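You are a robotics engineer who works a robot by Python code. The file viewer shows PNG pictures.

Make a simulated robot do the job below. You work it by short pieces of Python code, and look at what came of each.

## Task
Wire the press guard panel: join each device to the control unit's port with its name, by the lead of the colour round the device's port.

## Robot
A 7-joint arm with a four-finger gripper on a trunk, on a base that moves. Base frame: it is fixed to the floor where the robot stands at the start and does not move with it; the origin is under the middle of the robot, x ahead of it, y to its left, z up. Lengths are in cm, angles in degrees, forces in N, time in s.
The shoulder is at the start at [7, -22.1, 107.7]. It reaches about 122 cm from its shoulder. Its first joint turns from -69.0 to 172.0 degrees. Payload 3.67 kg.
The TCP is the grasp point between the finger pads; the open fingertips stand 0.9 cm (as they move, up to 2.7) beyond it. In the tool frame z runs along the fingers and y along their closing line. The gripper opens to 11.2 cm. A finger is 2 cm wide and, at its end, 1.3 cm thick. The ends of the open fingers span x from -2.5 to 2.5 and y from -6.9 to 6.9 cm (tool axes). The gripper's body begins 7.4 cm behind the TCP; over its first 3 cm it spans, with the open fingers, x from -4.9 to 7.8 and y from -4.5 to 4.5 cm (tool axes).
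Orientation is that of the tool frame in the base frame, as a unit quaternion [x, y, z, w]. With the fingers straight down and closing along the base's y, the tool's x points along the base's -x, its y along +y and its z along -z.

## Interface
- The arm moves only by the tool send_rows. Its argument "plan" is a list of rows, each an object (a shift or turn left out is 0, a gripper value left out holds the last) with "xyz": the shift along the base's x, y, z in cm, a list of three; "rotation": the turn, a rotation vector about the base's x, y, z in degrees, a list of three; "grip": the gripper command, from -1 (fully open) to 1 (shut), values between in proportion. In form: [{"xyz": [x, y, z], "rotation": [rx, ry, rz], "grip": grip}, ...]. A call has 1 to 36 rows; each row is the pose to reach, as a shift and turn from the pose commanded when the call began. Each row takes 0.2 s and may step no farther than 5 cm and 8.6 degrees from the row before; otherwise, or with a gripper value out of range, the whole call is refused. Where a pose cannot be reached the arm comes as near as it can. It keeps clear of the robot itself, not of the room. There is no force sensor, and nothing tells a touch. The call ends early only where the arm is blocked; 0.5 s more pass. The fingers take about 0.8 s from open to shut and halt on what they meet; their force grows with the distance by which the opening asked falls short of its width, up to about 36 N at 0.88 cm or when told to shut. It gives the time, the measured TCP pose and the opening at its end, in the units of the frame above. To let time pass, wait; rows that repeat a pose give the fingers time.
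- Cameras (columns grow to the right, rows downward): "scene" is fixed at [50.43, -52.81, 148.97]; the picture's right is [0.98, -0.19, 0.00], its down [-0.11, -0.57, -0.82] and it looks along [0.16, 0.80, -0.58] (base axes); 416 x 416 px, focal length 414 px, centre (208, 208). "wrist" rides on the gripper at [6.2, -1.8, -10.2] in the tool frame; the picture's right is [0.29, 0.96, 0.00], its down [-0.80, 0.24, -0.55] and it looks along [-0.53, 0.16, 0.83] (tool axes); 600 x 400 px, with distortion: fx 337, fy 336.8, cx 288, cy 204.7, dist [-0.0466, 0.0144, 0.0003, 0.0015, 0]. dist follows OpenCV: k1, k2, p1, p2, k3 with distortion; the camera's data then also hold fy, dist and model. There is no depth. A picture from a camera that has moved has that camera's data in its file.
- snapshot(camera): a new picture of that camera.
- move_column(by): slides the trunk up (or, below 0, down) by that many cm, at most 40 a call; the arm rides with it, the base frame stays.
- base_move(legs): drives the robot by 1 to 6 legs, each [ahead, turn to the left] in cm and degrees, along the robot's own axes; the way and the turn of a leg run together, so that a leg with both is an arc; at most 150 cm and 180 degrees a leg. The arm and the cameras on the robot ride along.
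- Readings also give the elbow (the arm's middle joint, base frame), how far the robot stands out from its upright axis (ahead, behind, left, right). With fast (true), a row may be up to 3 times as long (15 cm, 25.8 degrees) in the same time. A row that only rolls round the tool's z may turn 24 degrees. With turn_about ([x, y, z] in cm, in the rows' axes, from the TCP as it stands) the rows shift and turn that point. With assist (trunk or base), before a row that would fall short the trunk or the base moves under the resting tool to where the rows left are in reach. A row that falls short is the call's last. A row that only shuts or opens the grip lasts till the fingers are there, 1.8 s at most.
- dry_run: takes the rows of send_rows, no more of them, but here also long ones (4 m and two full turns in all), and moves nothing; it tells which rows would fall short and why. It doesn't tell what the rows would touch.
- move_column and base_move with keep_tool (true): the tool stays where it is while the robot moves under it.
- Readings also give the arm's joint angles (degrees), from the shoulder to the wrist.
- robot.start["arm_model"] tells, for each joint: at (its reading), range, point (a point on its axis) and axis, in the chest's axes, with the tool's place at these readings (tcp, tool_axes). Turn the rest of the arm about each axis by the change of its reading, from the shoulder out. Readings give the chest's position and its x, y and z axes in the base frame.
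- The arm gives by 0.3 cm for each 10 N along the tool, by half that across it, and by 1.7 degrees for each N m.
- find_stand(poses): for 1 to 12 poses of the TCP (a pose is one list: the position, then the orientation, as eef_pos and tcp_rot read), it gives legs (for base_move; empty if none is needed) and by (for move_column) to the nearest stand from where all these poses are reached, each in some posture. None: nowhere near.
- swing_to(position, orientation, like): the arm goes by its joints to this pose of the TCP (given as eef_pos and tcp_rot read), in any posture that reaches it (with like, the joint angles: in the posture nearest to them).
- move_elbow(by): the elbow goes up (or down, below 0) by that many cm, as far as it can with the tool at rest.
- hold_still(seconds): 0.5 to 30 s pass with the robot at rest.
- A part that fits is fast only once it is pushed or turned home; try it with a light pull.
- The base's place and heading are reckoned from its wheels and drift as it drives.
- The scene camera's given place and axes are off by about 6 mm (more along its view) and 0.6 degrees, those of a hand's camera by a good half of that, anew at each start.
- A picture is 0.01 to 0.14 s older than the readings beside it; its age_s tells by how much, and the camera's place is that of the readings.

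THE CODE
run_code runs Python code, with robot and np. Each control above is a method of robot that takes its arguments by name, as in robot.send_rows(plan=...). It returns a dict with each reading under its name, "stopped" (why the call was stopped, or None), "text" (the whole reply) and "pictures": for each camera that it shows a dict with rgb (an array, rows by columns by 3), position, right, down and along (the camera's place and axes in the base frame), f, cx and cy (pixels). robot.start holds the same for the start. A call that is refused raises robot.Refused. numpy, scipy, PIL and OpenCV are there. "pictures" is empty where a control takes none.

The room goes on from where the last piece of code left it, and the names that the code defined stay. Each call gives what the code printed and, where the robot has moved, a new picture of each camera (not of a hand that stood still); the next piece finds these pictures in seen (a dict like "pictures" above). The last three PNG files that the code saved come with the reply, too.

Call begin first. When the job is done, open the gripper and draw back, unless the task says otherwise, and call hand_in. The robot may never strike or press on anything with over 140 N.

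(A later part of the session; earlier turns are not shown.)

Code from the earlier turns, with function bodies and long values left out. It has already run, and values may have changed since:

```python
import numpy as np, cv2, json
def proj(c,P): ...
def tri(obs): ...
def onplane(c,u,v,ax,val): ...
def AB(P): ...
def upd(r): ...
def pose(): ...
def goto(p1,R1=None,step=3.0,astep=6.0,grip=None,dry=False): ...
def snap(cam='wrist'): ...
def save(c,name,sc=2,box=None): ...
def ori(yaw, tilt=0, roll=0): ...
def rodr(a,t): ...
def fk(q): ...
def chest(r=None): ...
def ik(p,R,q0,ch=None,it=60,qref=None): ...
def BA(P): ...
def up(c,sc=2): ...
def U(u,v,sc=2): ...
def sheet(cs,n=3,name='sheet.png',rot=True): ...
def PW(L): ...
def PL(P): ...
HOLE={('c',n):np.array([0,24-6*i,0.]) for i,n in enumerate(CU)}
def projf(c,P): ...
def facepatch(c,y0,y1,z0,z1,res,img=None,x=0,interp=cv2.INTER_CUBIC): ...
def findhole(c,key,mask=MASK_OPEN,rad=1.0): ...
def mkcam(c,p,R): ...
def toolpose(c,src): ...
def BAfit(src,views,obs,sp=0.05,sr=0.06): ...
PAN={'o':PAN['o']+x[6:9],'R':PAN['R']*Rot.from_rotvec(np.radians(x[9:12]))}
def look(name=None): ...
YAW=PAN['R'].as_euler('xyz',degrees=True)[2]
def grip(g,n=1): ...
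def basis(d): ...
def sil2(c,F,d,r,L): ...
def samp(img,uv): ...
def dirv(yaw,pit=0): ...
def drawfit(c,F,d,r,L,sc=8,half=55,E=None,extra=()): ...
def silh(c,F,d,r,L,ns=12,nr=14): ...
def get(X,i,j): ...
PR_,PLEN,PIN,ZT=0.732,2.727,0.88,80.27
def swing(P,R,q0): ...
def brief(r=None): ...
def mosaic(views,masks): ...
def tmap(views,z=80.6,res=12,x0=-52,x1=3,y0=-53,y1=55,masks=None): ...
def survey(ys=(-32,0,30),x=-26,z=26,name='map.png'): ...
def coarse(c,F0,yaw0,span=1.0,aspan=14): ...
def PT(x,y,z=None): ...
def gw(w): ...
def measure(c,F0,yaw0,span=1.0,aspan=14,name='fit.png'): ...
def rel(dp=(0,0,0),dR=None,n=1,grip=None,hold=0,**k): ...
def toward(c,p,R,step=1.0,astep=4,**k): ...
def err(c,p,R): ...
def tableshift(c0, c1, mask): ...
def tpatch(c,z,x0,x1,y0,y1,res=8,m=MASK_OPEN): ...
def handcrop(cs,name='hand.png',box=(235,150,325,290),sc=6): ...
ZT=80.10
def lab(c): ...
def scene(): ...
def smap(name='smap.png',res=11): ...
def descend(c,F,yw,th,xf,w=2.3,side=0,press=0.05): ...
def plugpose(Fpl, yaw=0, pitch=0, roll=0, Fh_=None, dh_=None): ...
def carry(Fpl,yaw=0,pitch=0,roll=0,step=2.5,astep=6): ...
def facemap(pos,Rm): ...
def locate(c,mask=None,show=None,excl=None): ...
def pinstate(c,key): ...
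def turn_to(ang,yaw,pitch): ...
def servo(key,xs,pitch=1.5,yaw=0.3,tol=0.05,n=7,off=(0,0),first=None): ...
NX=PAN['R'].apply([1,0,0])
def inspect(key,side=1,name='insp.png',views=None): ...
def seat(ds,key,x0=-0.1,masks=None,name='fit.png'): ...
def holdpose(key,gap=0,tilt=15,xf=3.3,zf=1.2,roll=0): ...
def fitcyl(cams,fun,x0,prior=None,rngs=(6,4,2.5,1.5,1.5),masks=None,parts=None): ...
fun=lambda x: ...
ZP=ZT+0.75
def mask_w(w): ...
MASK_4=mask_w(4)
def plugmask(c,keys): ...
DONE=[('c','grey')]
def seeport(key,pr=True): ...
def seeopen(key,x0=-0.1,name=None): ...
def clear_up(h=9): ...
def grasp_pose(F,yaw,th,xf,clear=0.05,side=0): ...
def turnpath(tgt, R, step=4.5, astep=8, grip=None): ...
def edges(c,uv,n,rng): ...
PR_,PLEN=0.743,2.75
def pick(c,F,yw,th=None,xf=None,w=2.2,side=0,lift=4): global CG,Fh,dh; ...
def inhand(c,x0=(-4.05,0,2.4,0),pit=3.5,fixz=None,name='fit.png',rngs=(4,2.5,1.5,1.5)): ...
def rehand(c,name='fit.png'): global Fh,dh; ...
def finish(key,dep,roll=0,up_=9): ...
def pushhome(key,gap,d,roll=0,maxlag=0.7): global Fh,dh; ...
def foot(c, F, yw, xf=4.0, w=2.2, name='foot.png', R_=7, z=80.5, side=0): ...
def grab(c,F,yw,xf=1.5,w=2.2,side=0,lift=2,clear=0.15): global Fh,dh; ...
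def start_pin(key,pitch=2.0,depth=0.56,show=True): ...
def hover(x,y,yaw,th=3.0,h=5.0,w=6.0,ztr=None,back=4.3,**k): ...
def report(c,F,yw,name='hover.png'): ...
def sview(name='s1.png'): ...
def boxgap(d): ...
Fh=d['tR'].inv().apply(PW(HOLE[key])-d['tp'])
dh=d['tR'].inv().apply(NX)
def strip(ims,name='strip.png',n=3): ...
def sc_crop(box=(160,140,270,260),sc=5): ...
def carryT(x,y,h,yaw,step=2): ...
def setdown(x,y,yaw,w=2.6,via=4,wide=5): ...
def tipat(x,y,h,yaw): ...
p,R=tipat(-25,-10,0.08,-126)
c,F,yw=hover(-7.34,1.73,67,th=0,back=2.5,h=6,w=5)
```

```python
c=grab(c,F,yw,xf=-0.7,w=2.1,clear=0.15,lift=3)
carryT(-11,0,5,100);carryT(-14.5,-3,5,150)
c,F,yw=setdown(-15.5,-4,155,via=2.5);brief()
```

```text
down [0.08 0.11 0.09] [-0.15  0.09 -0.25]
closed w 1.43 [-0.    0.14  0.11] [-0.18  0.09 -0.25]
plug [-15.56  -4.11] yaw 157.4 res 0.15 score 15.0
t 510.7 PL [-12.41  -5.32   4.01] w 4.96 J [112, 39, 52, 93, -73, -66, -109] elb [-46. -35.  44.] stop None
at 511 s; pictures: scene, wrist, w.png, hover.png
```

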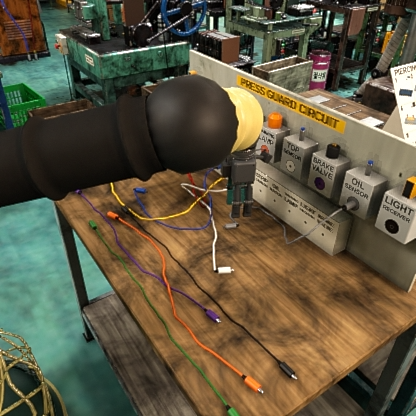

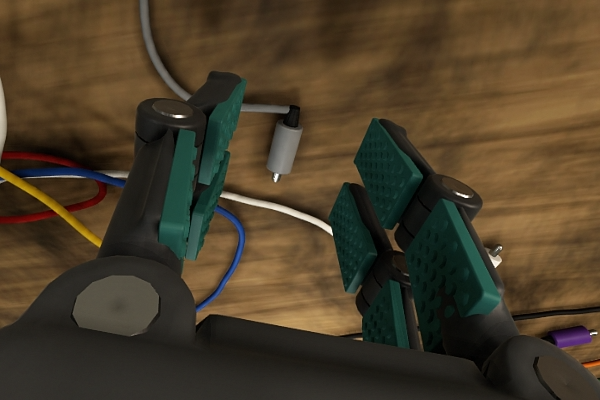

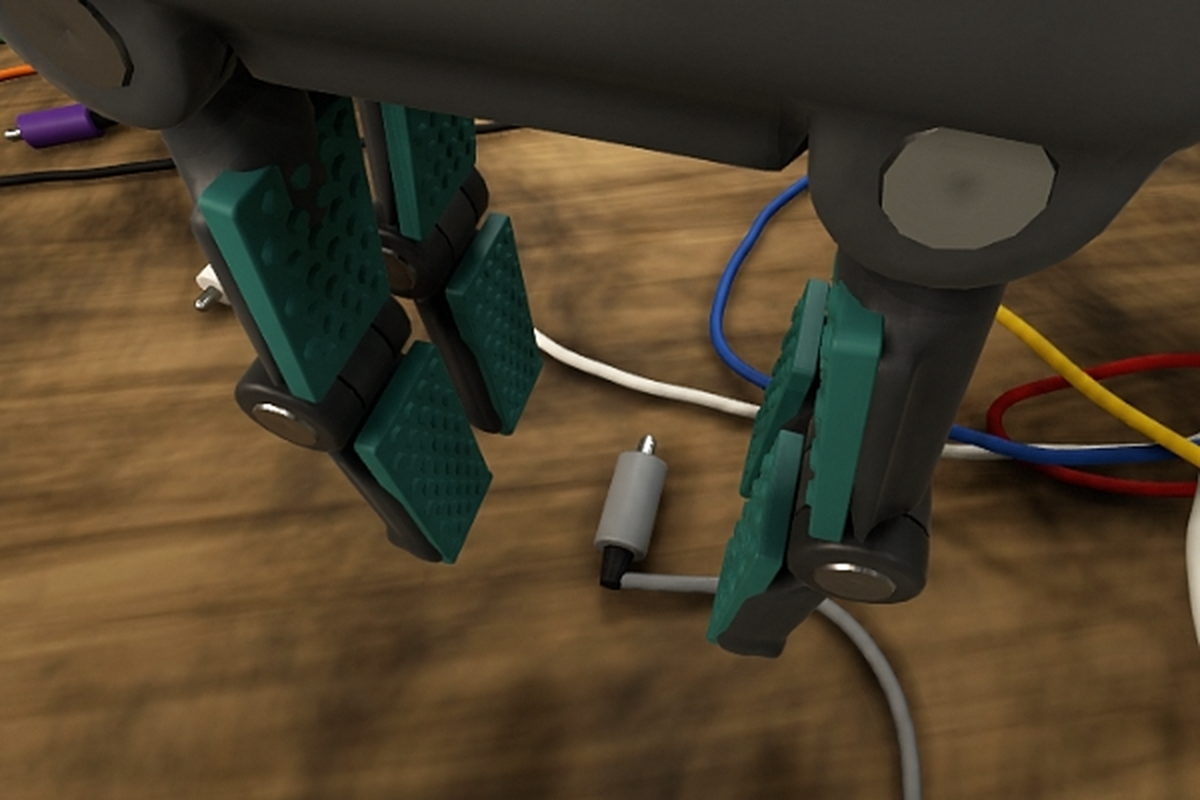

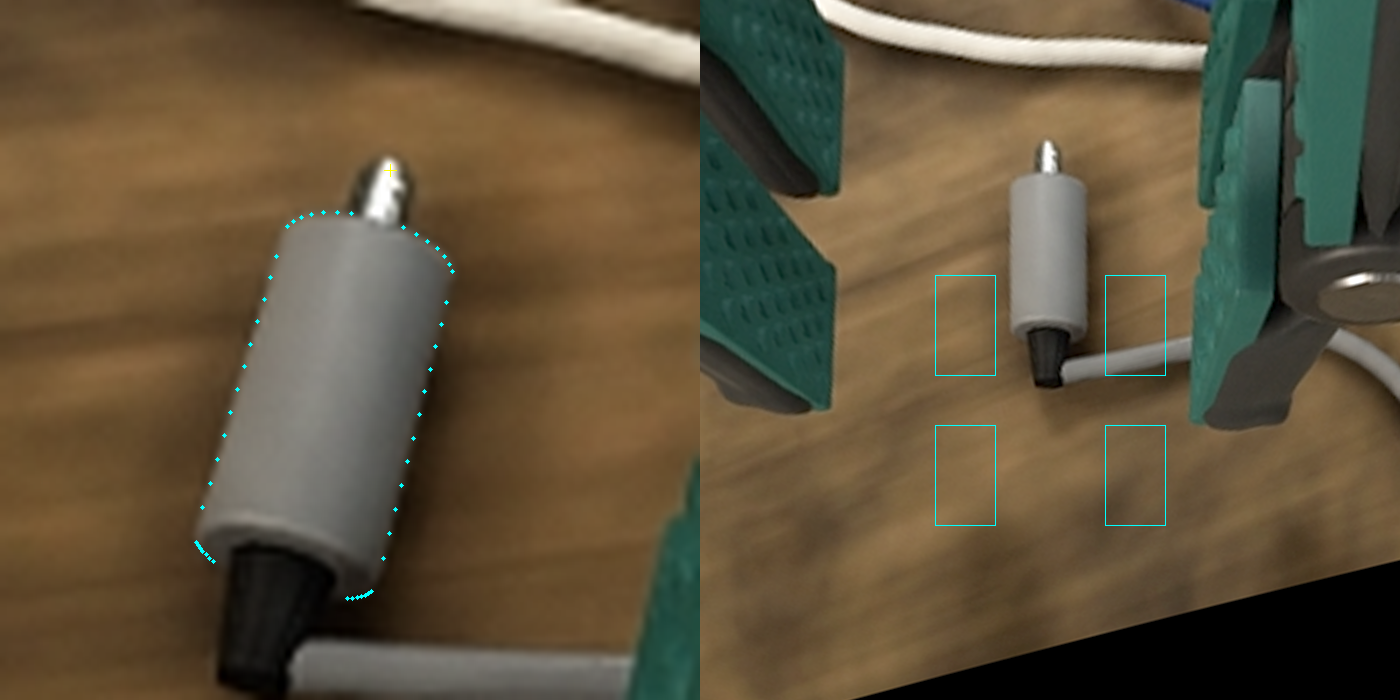

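```python
def swivel(c,F,yw,ang,xf=0.2,shift=(0,0)):
    c=grab(c,F,yw,xf=xf,w=2.1,clear=0.25,lift=0.6)
    S=F-dirv(yw)*3.55;n=int(np.ceil(abs(ang)/15))
    for i in range(1,n+1):
        y2=yw+ang*i/n;F2=S+dirv(y2)*3.55+PAN['R'].apply([shift[0]*i/n,shift[1]*i/n,0]);L=PL(F2);carryT(L[0],L[1],0.6,y2-YAW)
    return setdown(L[0],L[1],y2-YAW,via=0.6)
c,F,yw=swivel(c,F,yw,19,shift=(0.5,0));brief()
```

```text
down [-0.    0.1  -0.09] [0.48 0.18 0.06]
closed w 1.53 [-0.03  0.07 -0.08] [0.47 0.27 0.11]
plug [-15.16  -5.34] yaw 176.3 res 0.6 score 14.2
t 522.6 PL [-11.78  -5.47   3.83] w 4.95 J [111, 39, 53, 92, -73, -68, -130] elb [-46. -35.  43.] stop None
at 523 s; pictures: scene, wrist, w.png, hover.png
```

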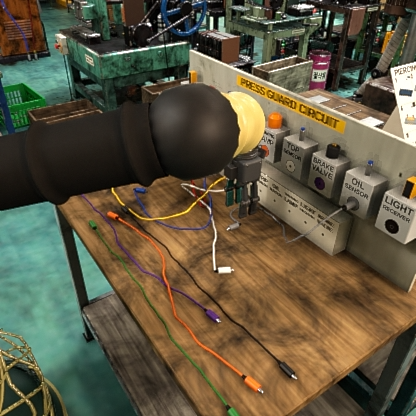

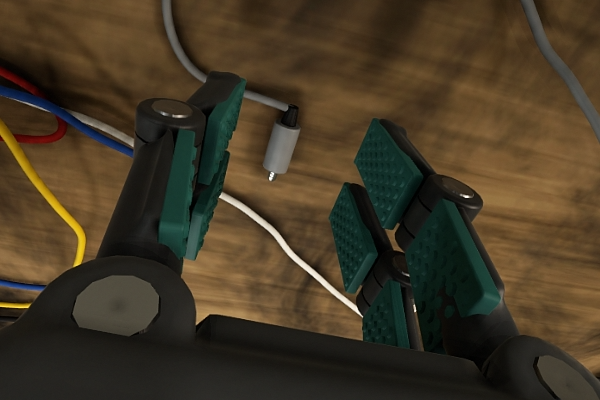

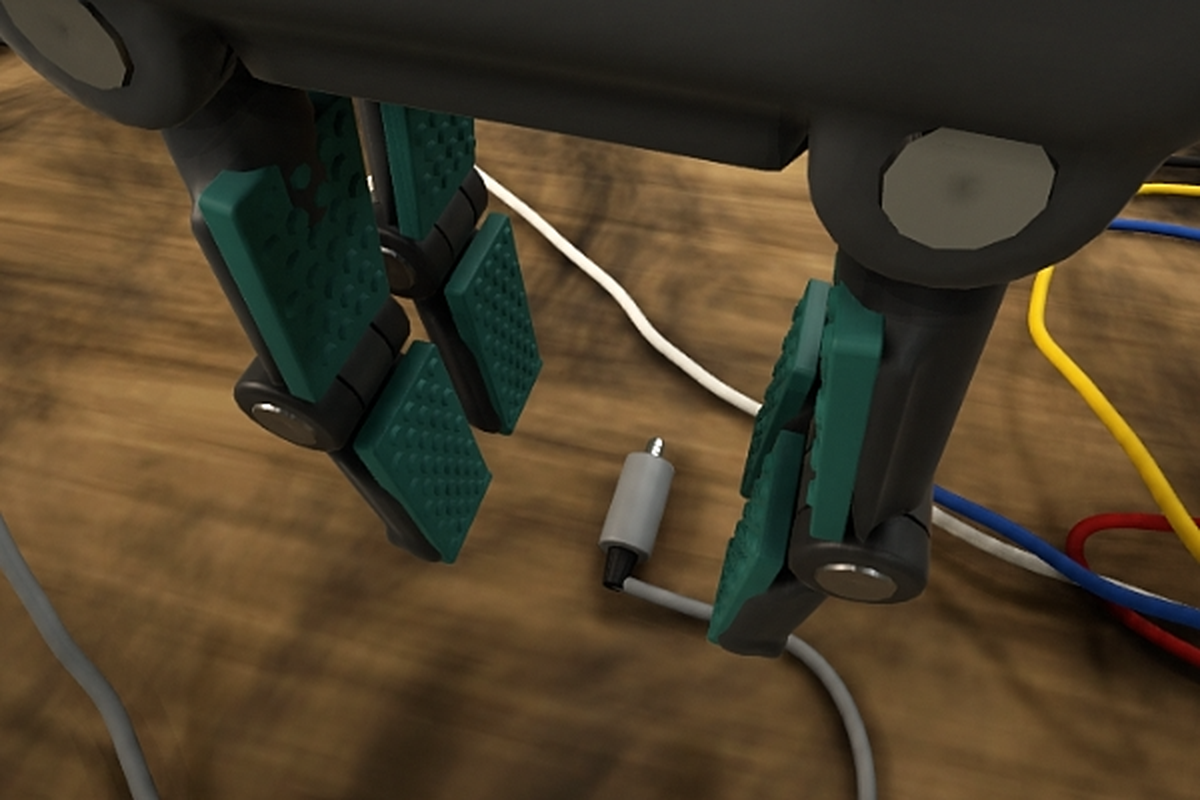

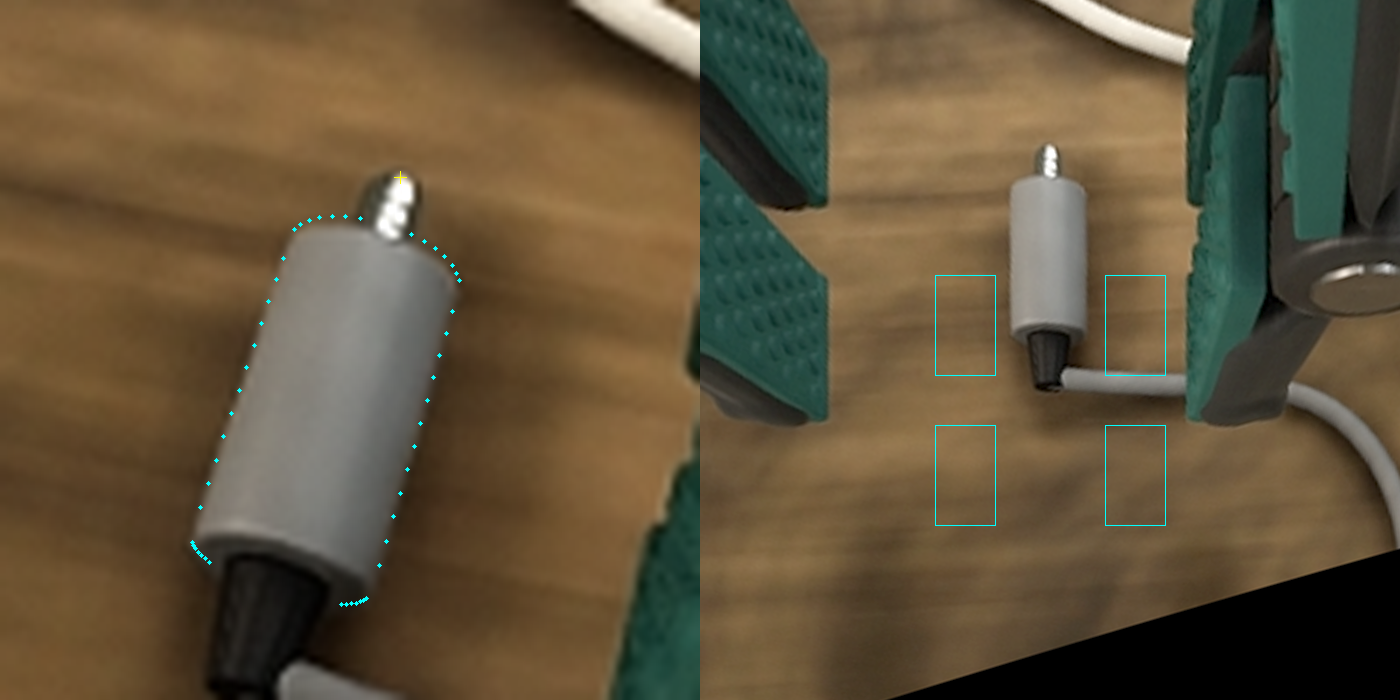

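```python
x,m,E=fitcyl([c],lambda x:(x[:3],dirv(x[3],x[4]),PR_,PLEN),[*F,yw,0],rngs=(3,2,1.5,1.5),prior=lambda x:np.array([(x[2]-ZP)/.1*.3]));print(PL(x[:3]),x[2:],m)
F[:2]=x[:2]+(c['position'][:2]-x[:2])*(ZP-x[2])/(c['position'][2]-x[2]);print(PL(F))
c=pick(c,F,yw,th=3.5,xf=3.85,w=2.1);up(c).save('w.png')
```

```text
[-15.19  -5.37  -3.92] [ 80.69 198.61   2.16] 0.10276117381529201
[-15.1   -5.36  -3.75]
above [0.03 0.01 0.55] [-0.18 -0.1  -0.  ]
down [-0.07  0.11 -0.04] [0.2  0.02 0.02]
closed w 1.49 [-0.05  0.06 -0.08] [ 0.12  0.06 -0.15]
w 1.49
in hand [-3.87  0.03  2.29] yaw 0.1 res 0.16 tip [-4.75  0.03  2.34]
at 528 s; pictures: scene, wrist, hand.png, w.png
```

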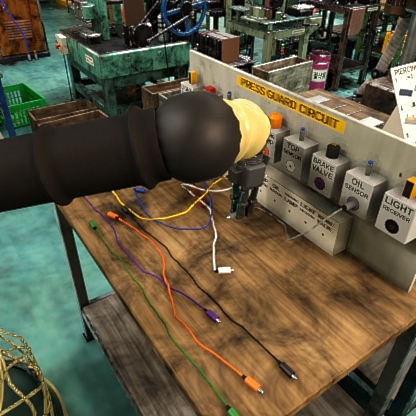

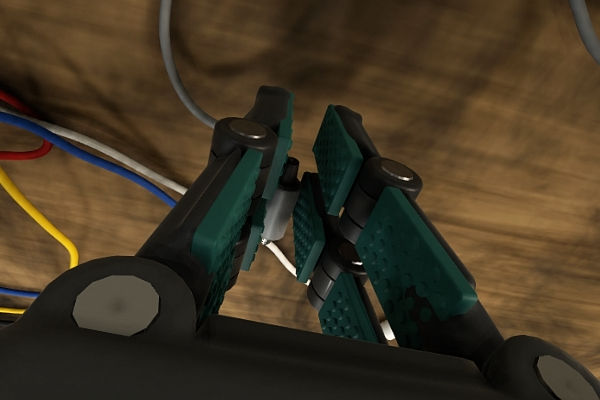

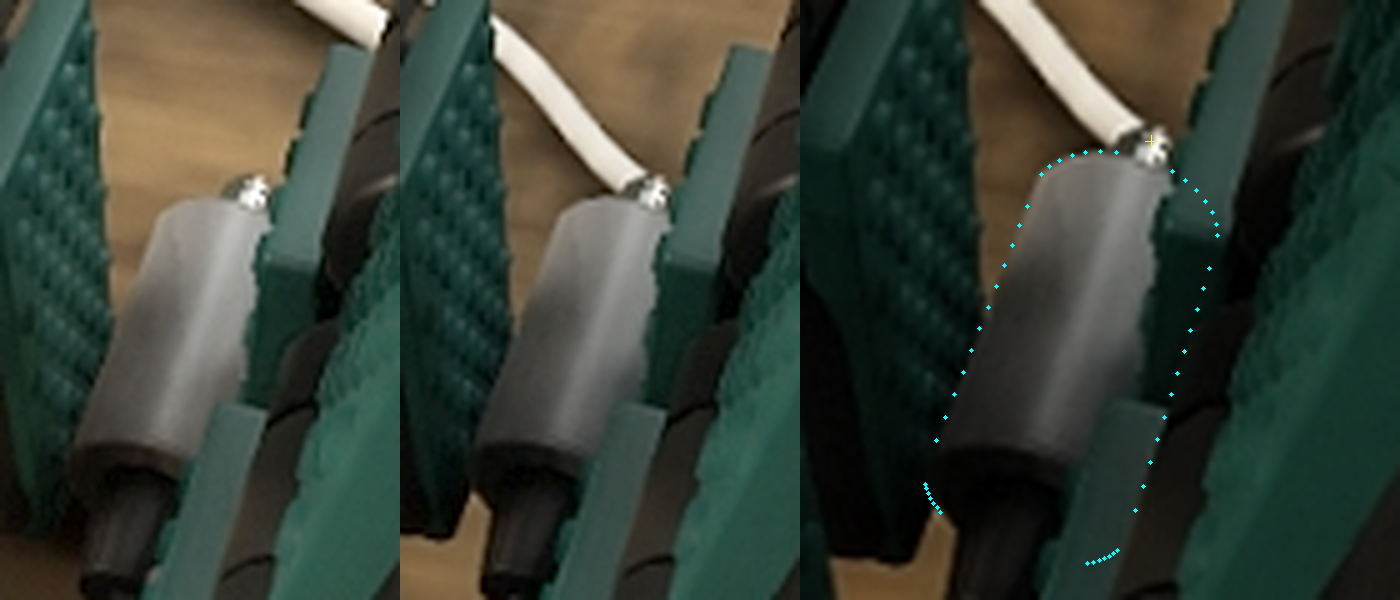

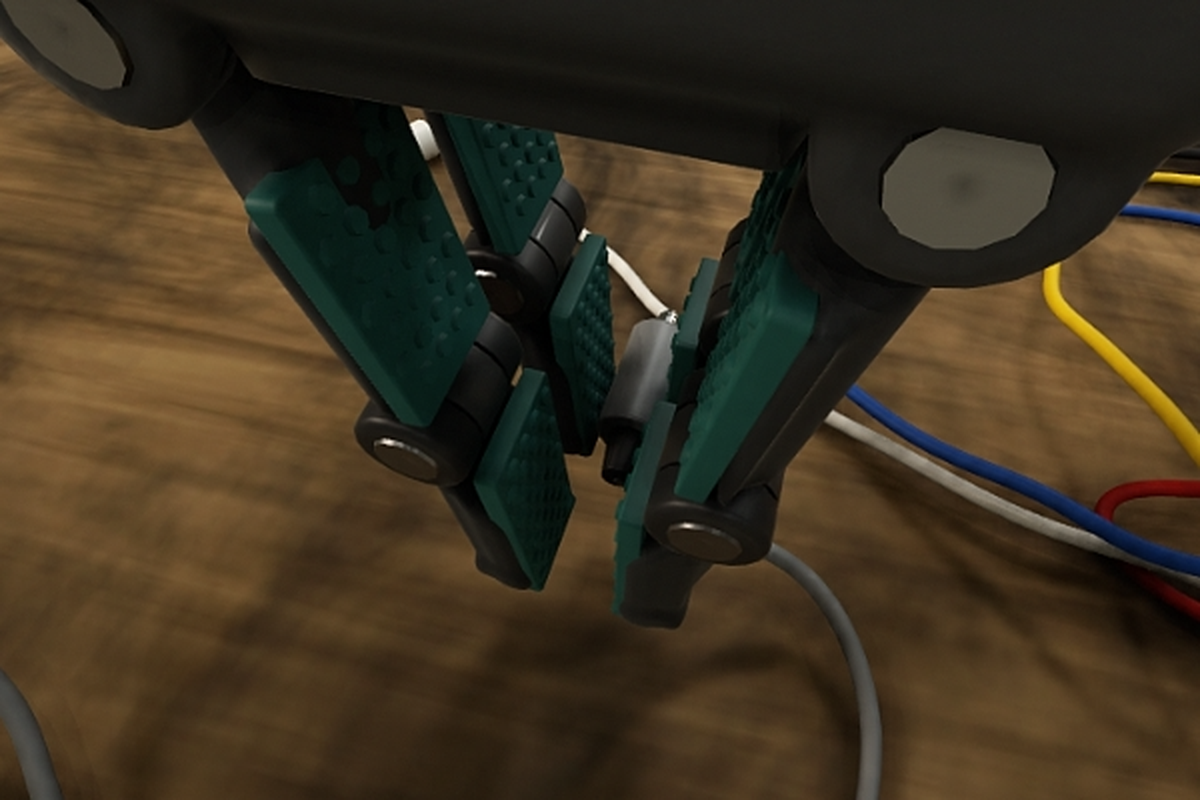

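```python
carry((-19,-6,8),150);carry((-17,-3,9),90);carry((-12,-4,8),30);carry((-7,-6,5),0);sview('s0.png');carry((-2.5,-6,0),0,2.5,step=1.5);brief();sview();c=look();up(c).save('w.png')
```

```text
t 537.5 PL [-6.7  -5.98  1.9 ] w 1.48 J [119, 28, 33, 87, -60, -49, 39] elb [-43. -27.  51.] stop None
at 537 s; pictures: scene, wrist, s0.png, s1.png, w.png
```

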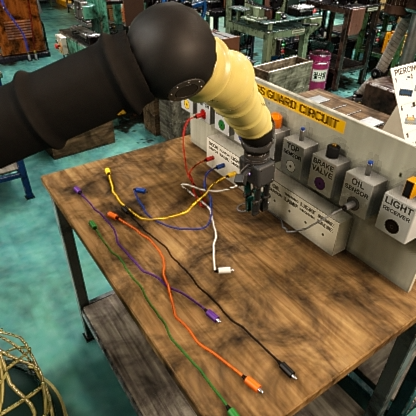

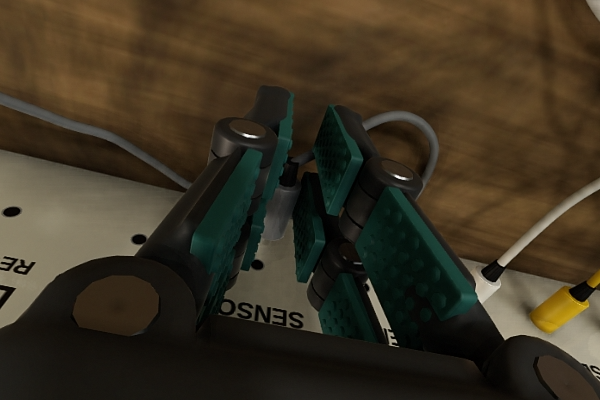

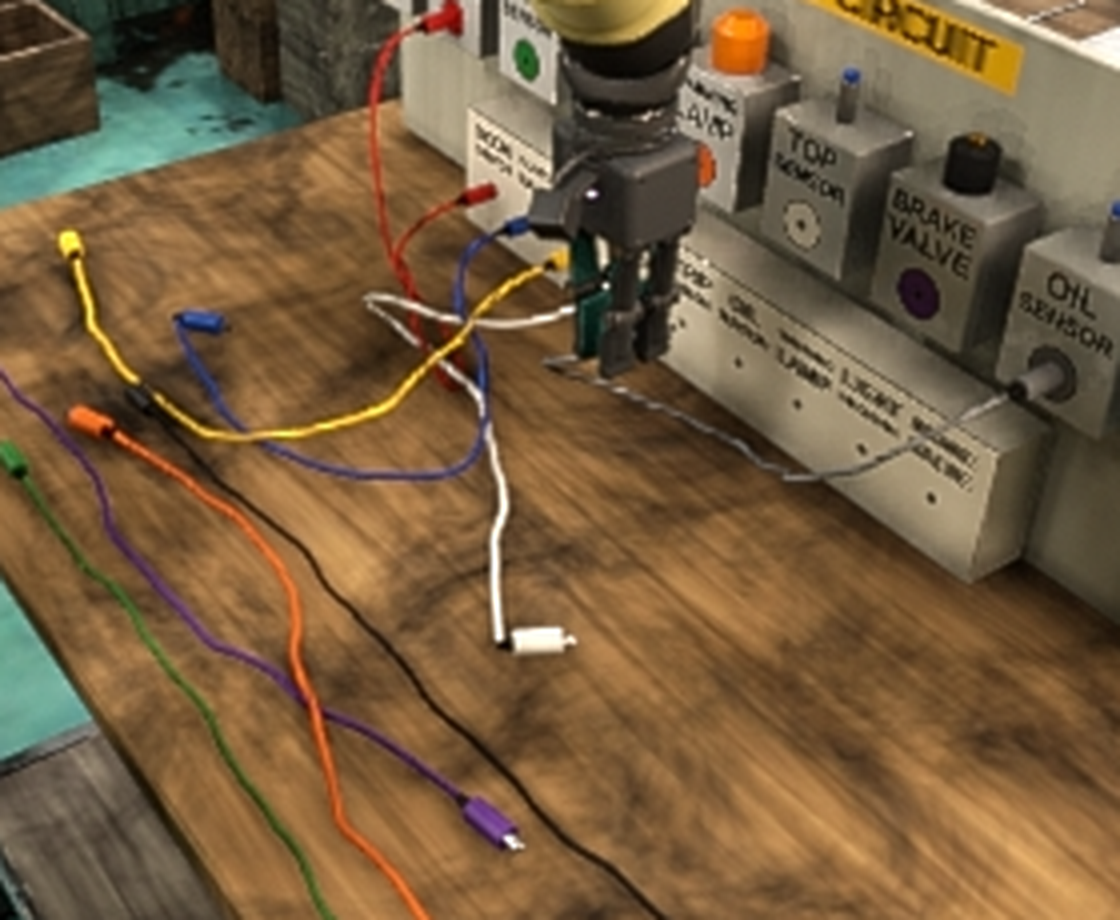

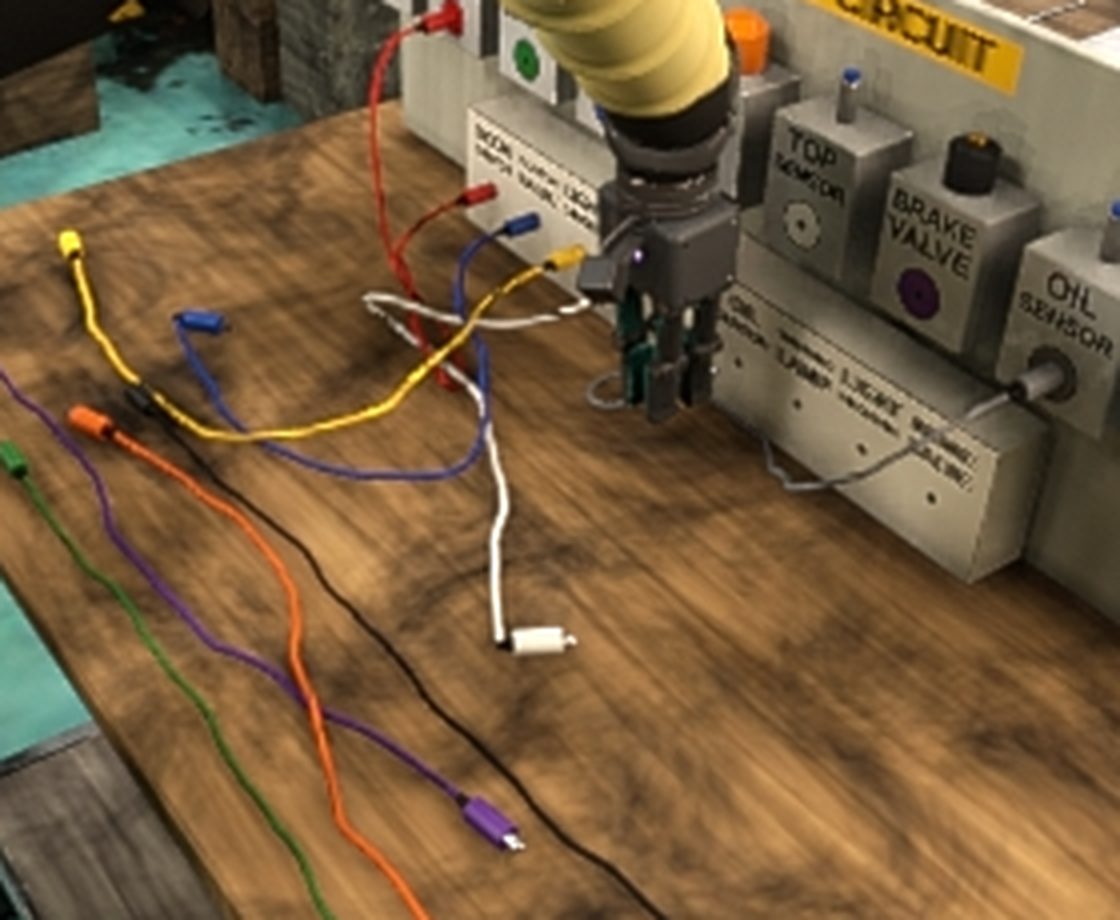

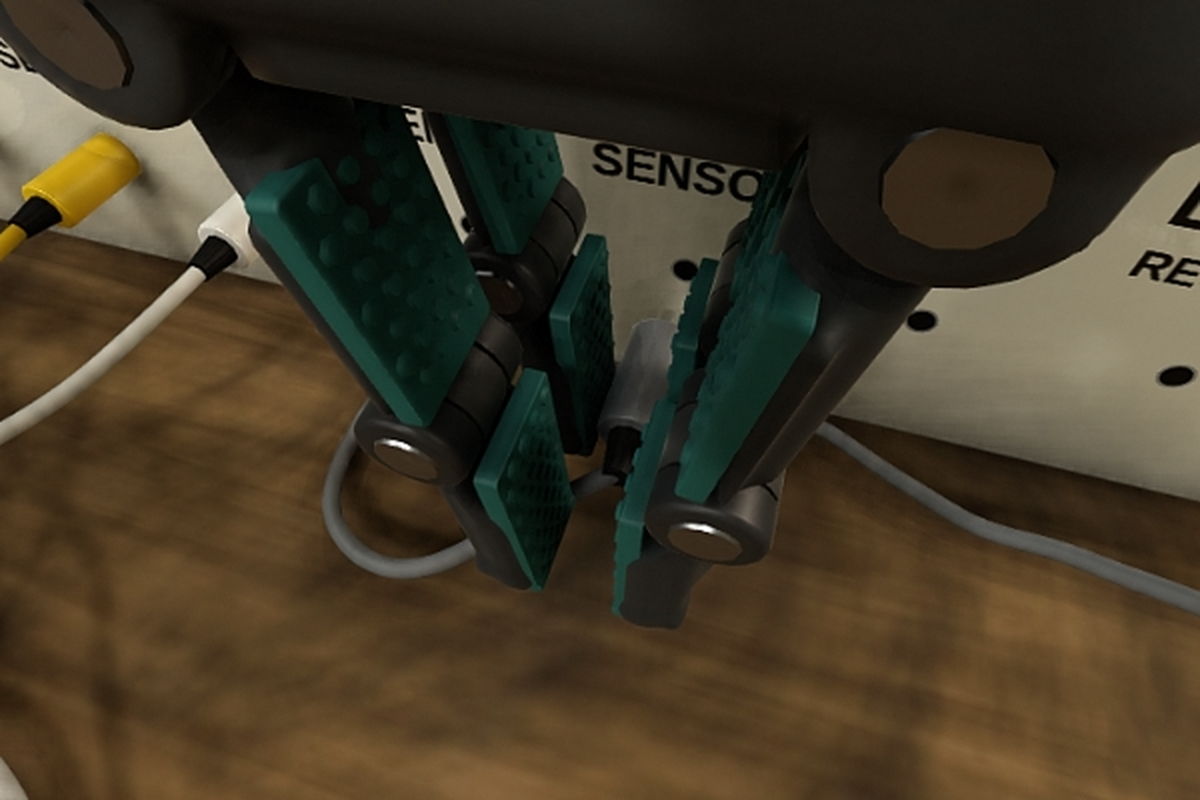

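```python
key=('c','grey');ok,dep=start_pin(key,pitch=2.5,depth=0.52)
if ok:d,x=finish(key,dep);clear_up();brief();smap()
```

```text
in hand [-3.89  0.03  2.29] yaw 0.1 res 0.38 tip [-4.77  0.03  2.34]
tip [-1.85 -0.05  0.14] yaw/pitch [-0.1  2.5] ncc 0.96 corr [-0.13 -0.09  0.01] sd 0.013 w 1.48
tip [-0.2   0.06 -0.04] yaw/pitch [-0.   2.4] ncc 0.97 corr [-0.03 -0.02 -0.07] sd 0.008 w 1.48
tip [-0.31 -0.02 -0.02] yaw/pitch [-0.   2.5] ncc 0.97 corr [-0.11  0.01  0.05] sd 0.008 w 1.48
  cmd 0.2 tip [ 0.15 -0.02  0.01] [-0.   2.4]
  cmd 0.5 tip [ 0.32 -0.02  0.01] [0.1 2.4]
  cmd 0.7 tip [ 0.4  -0.03  0.01] [0.3 2.1]
  cmd 0.83 tip [ 0.53 -0.01  0.01] [0.2 2. ]
box 0.39
in hand [-3.88  0.03  2.29] yaw 0.1 res 0.37 tip [-4.76  0.03  2.34]
depth 0.52
seat ('c', 'grey') gap 0.488 yaw,pitch [-2.8  0.9] yz [ 0.05 -0.  ] res 0.13
held [-3.32  0.01  1.08] w 1.41
  cmd 1.18 tip [ 0.8  -0.    0.01]
  cmd 1.31 tip [ 0.81 -0.    0.01]
  cmd 1.44 tip [ 0.81 -0.    0.01]
  cmd 1.57 tip [ 0.81 -0.01  0.01]
light pull gave 0.002
seat ('c', 'grey') gap 0.049 yaw,pitch [0.1 0.6] yz [0.   0.01] res 0.13
t 554.4 PL [-6.83 -6.04  9.7 ] w 3.95 J [128, 28, 30, 93, -65, -44, 45] elb [-47. -28.  56.] stop None
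at 554 s; pictures: scene, wrist, hand.png, seat.png, smap.png
```

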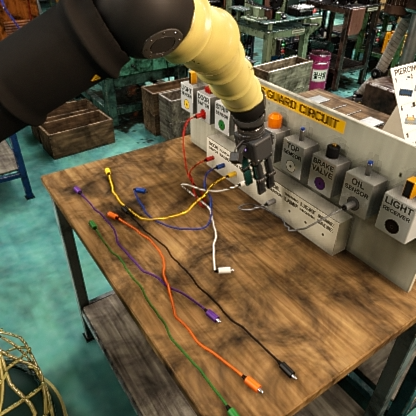

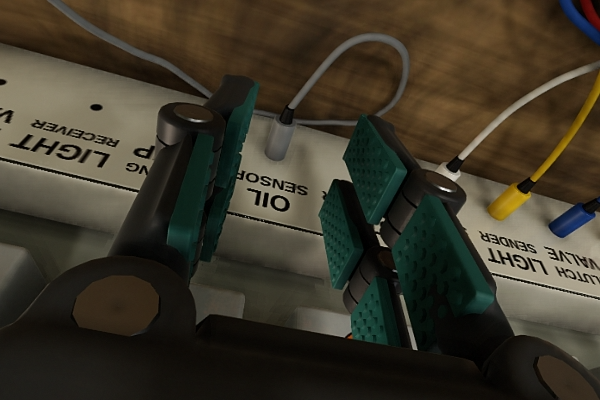

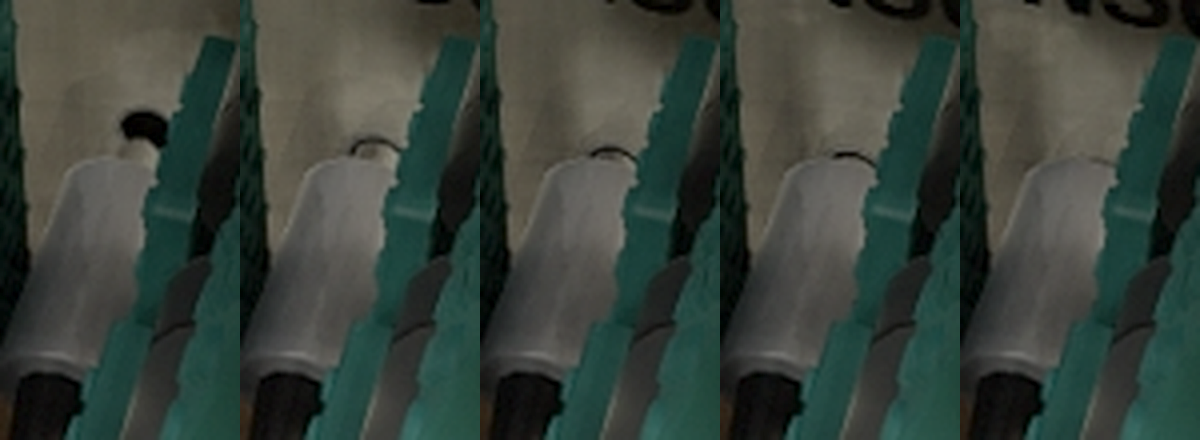

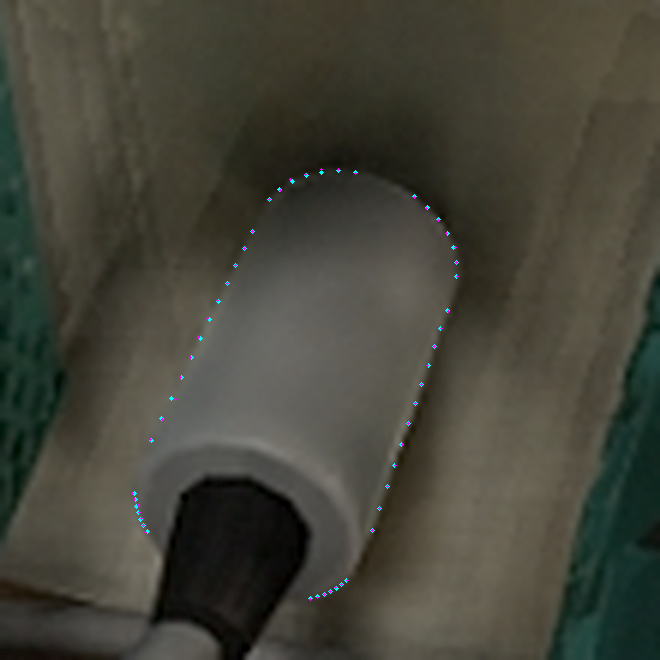

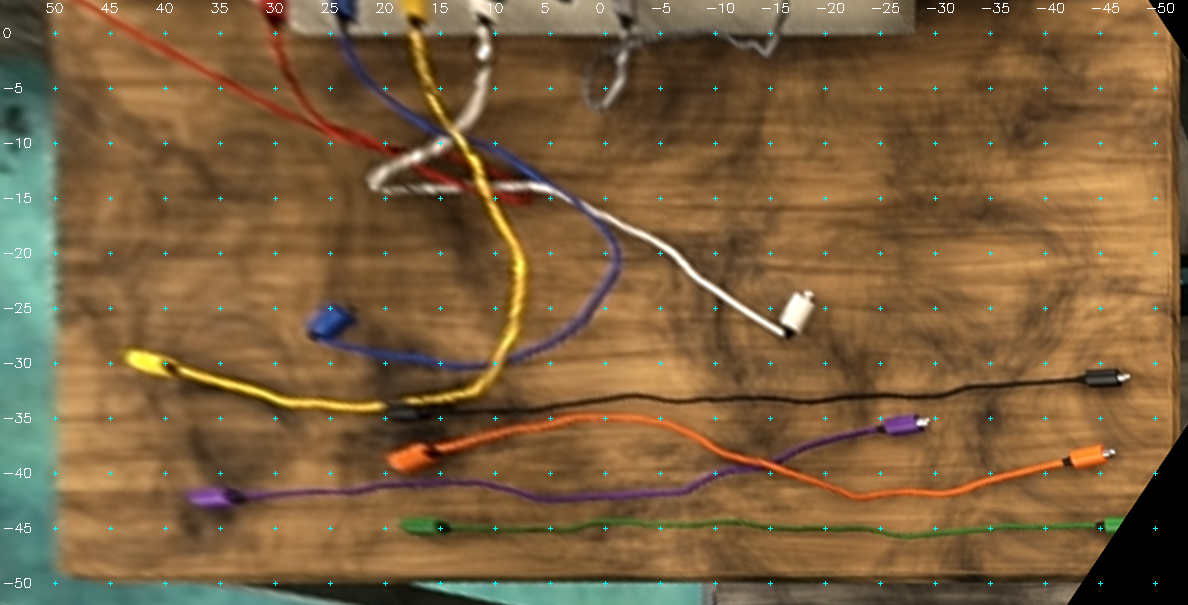

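```python
def pushhome(key,gap,d,roll=0,maxlag=0.6):
    global Fh,dh
    p,R=holdpose(key,max(gap,0),roll=roll);toward(d,p,R,step=.5,hold=1)
    c=look();d=locate(c,MASK_4,excl=plugmask(c,DONE+[key]));e=err(d,p,R)[0]
    if np.abs(e).max()>0.12:toward(d,p,R,hold=1);c=look();d=locate(c,MASK_4,excl=plugmask(c,DONE+[key]))
    grip(1);c=look();d=locate(c,excl=plugmask(c,[k for k in DONE if k!=key]))
    Fh=d['tR'].inv().apply(PW(HOLE[key]+[-gap,0,0])-d['tp']);dh=d['tR'].inv().apply(NX);cmd=PIN-gap;last=-9;print('held',Fh,'w',c['w'])
    for i in range(6):
        stp=max(gap,0)+0.3 if i==0 else 0.13
        rel(NX*stp,n=2,hold=1);cmd+=stp;d,tip,ang=seeport(key,False);print('  cmd',round(cmd,2),'tip',tip)
        if (tip[0]-last<0.03 and cmd-tip[0]>0.42 and tip[0]>PIN-0.09) or cmd-tip[0]>maxlag:break
        last=tip[0]
    top=tip[0];back=cmd-top+0.1
    rel(-NX*back,n=2,hold=1);d,tip,ang=seeport(key,False);print('light pull gave',round(top-tip[0],3))
    rel(NX*0.45,n=2,hold=1);rel(-NX*0.27,hold=1)
    grip(gw(4));return seeopen(key,0,name='seat.png')
goto(PW((-22,-12,18)),ori(YAW-10,0),grip=gw(6));c,F,yw=hover(-44.6,-48,-90,span=1.5)
```

```text
t 561.1 PL [-44.48 -43.67   2.93] w 5.96 J [152, 28, -34, 121, -21, -20, 68] elb [-62. -32.  69.] stop None
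plug [-44.84 -48.5 ] yaw -89.8 res 0.12 score 17.0
at 561 s; pictures: scene, wrist, hover.png
```

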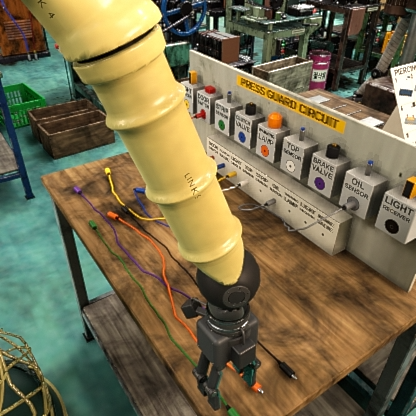

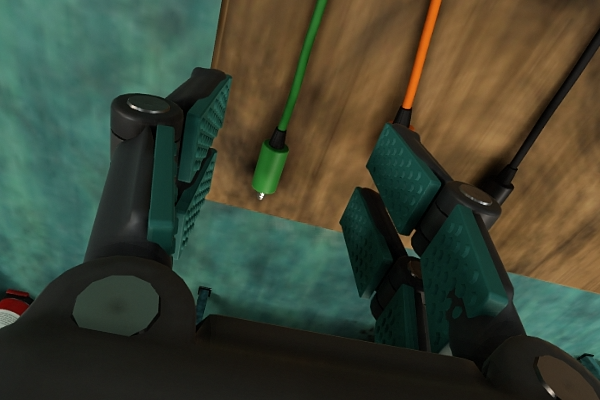

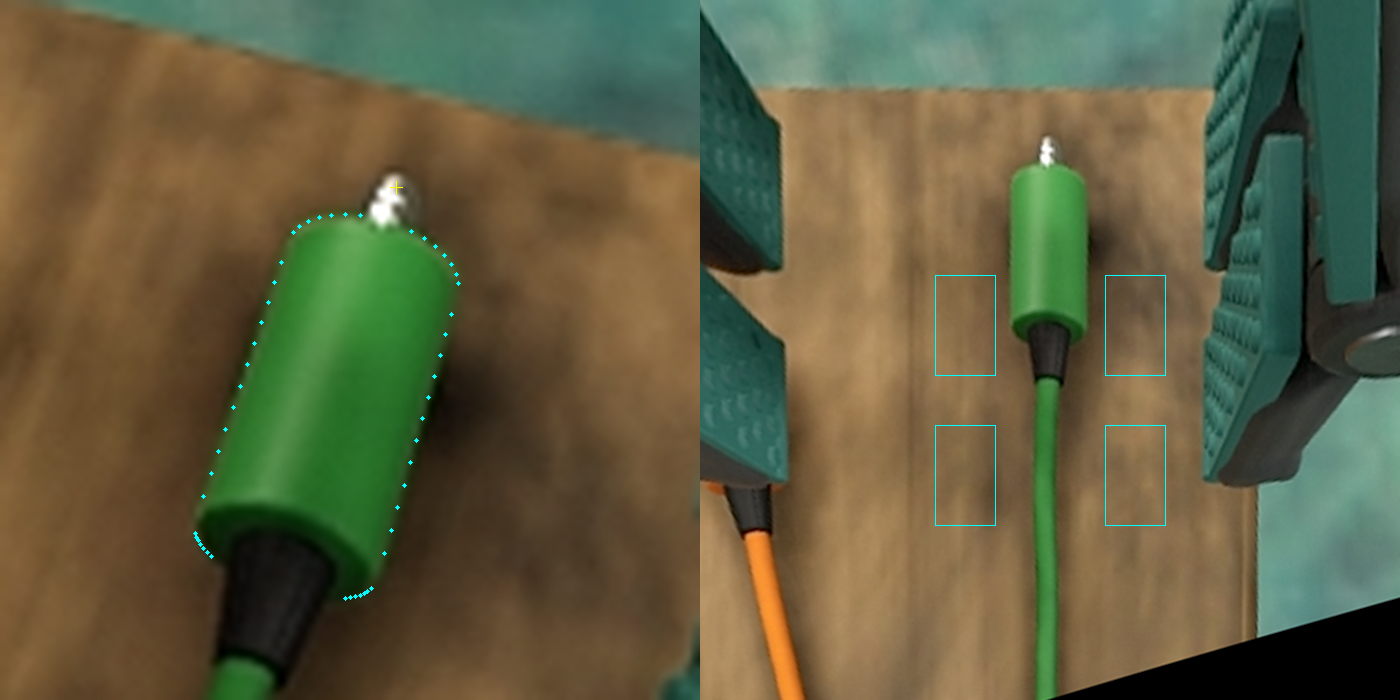

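```python
r=upd(robot.move_elbow(by=-15));brief();c=look();F,yw=measure(c,F,yw,span=.5,aspan=3,name=None)
c=pick(c,F,yw)
carry((-34,-47,4),-75);carry((-20,-40,9),-55);carry((-13,-31,15),-40);sview('s0.png')
carry((-10,-14,17),-20);carry((-6,-2,10),0);carry((-2.5,0,4),0,2);carry((-2.2,0,0),0,2,step=1.5);brief();smap()
```

```text
t 564.2 PL [-44.47 -43.64   2.94] w 5.96 J [118, -4, -59, 121, 77, -49, -13] elb [-40.  -4.  54.] stop None
plug [-44.83 -48.49] yaw -89.8 res 0.15 score 17.3
above [-0.    0.05  0.54] [ 0.29 -0.06 -0.07]
down [-0.09 -0.07  0.05] [-0.01 -0.04 -0.04]
closed w 1.5 [-0.08 -0.03  0.  ] [ 0.    0.18 -0.02]
w 1.5
in hand [-3.95  0.03  2.24] yaw 0.0 res 0.48 tip [-4.83  0.03  2.29]
t 582.3 PL [-6.13 -0.21  1.81] w 1.5 J [125, -13, -12, 85, 26, -38, -14] elb [-43.   6.  57.] stop None
at 582 s; pictures: scene, wrist, hand.png, s0.png, smap.png
```

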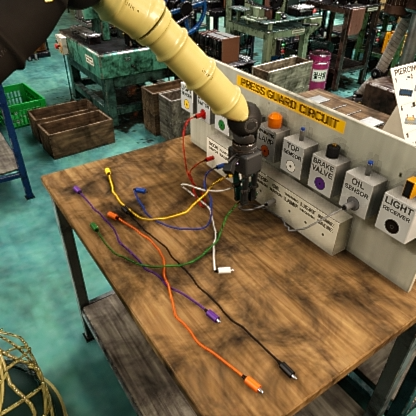

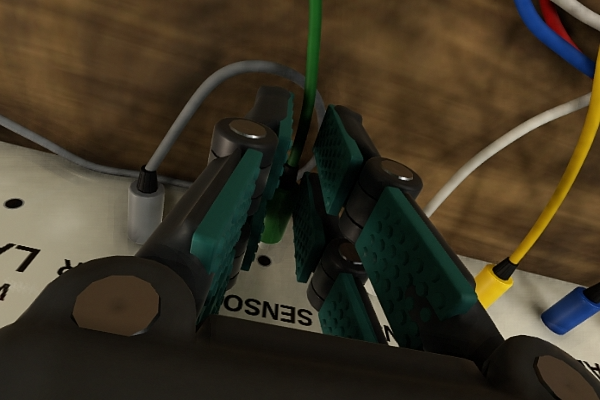

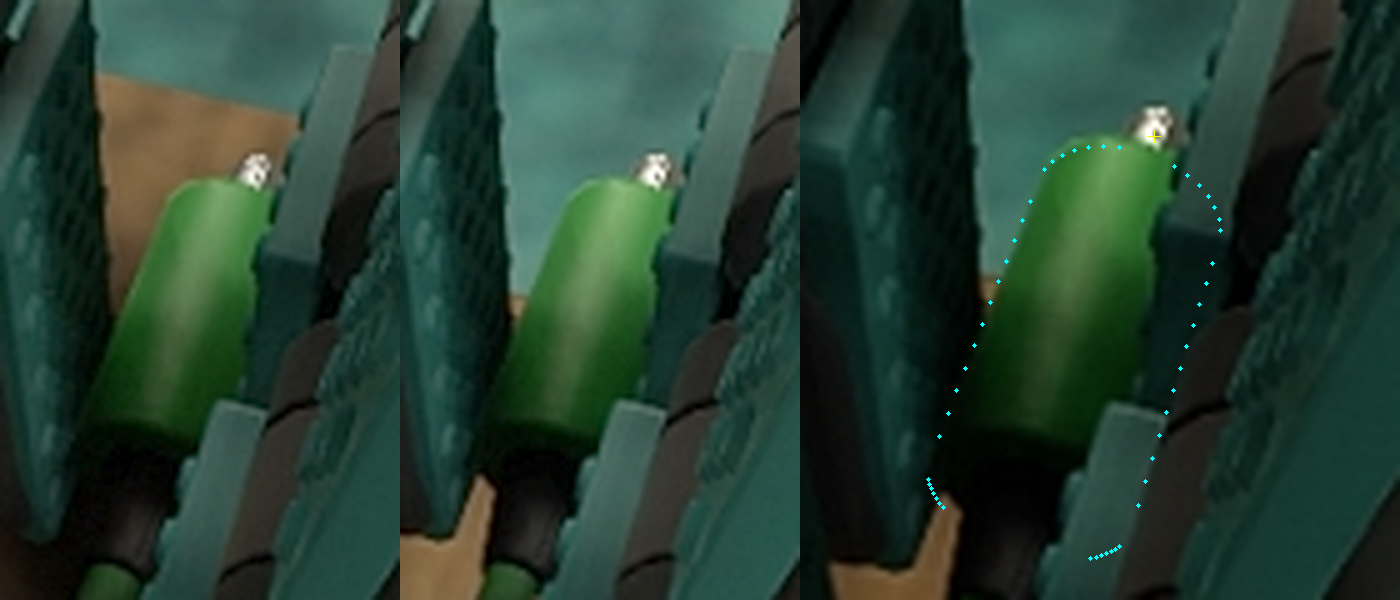

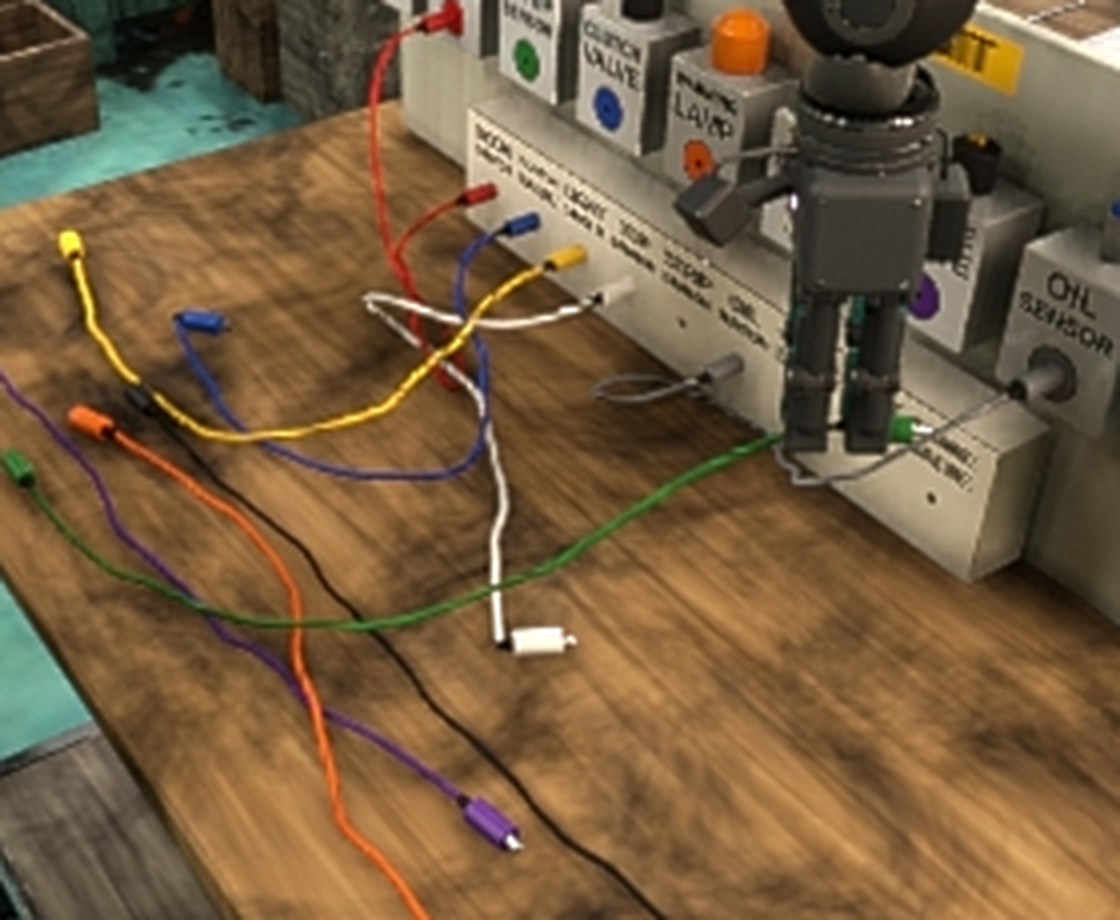

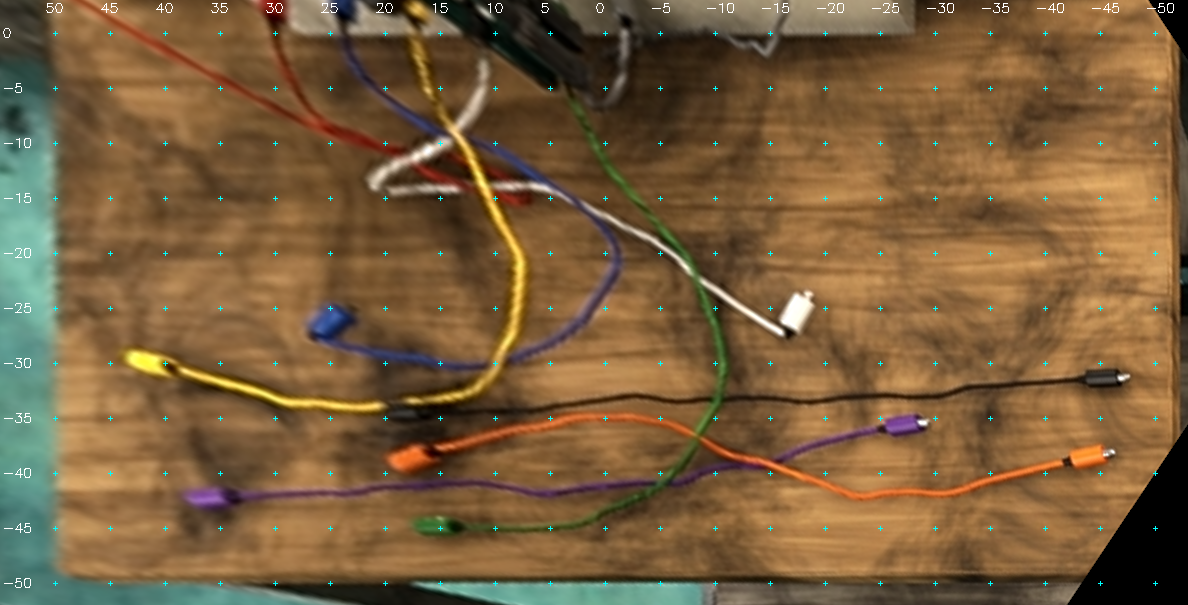

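```python
key=('c','green');Fh[0]=-4.07;c=look();rehand(c);st=servo(key,-0.3,pitch=2,yaw=0,tol=.06);handcrop([st[0]],box=(225,190,325,310),sc=6);
```

```text
in hand [-4.02  0.03  2.24] yaw 0.0 res 0.56 tip [-4.9   0.03  2.29]
tip [-1.15 -0.31  0.08] yaw/pitch [0.3 2.2] ncc 0.96 corr [-0.12 -0.06  0.09] sd 0.012 w 1.5
tip [-0.38  0.05  0.04] yaw/pitch [0.2 2.2] ncc 0.96 corr [-0.01 -0.07  0.05] sd 0.01 w 1.5
tip [-0.33  0.02 -0.01] yaw/pitch [0.2 2.3] ncc 0.96 corr [-0.12  0.01 -0.  ] sd 0.01 w 1.5
at 584 s; pictures: scene, wrist, fit.png, hand.png
```

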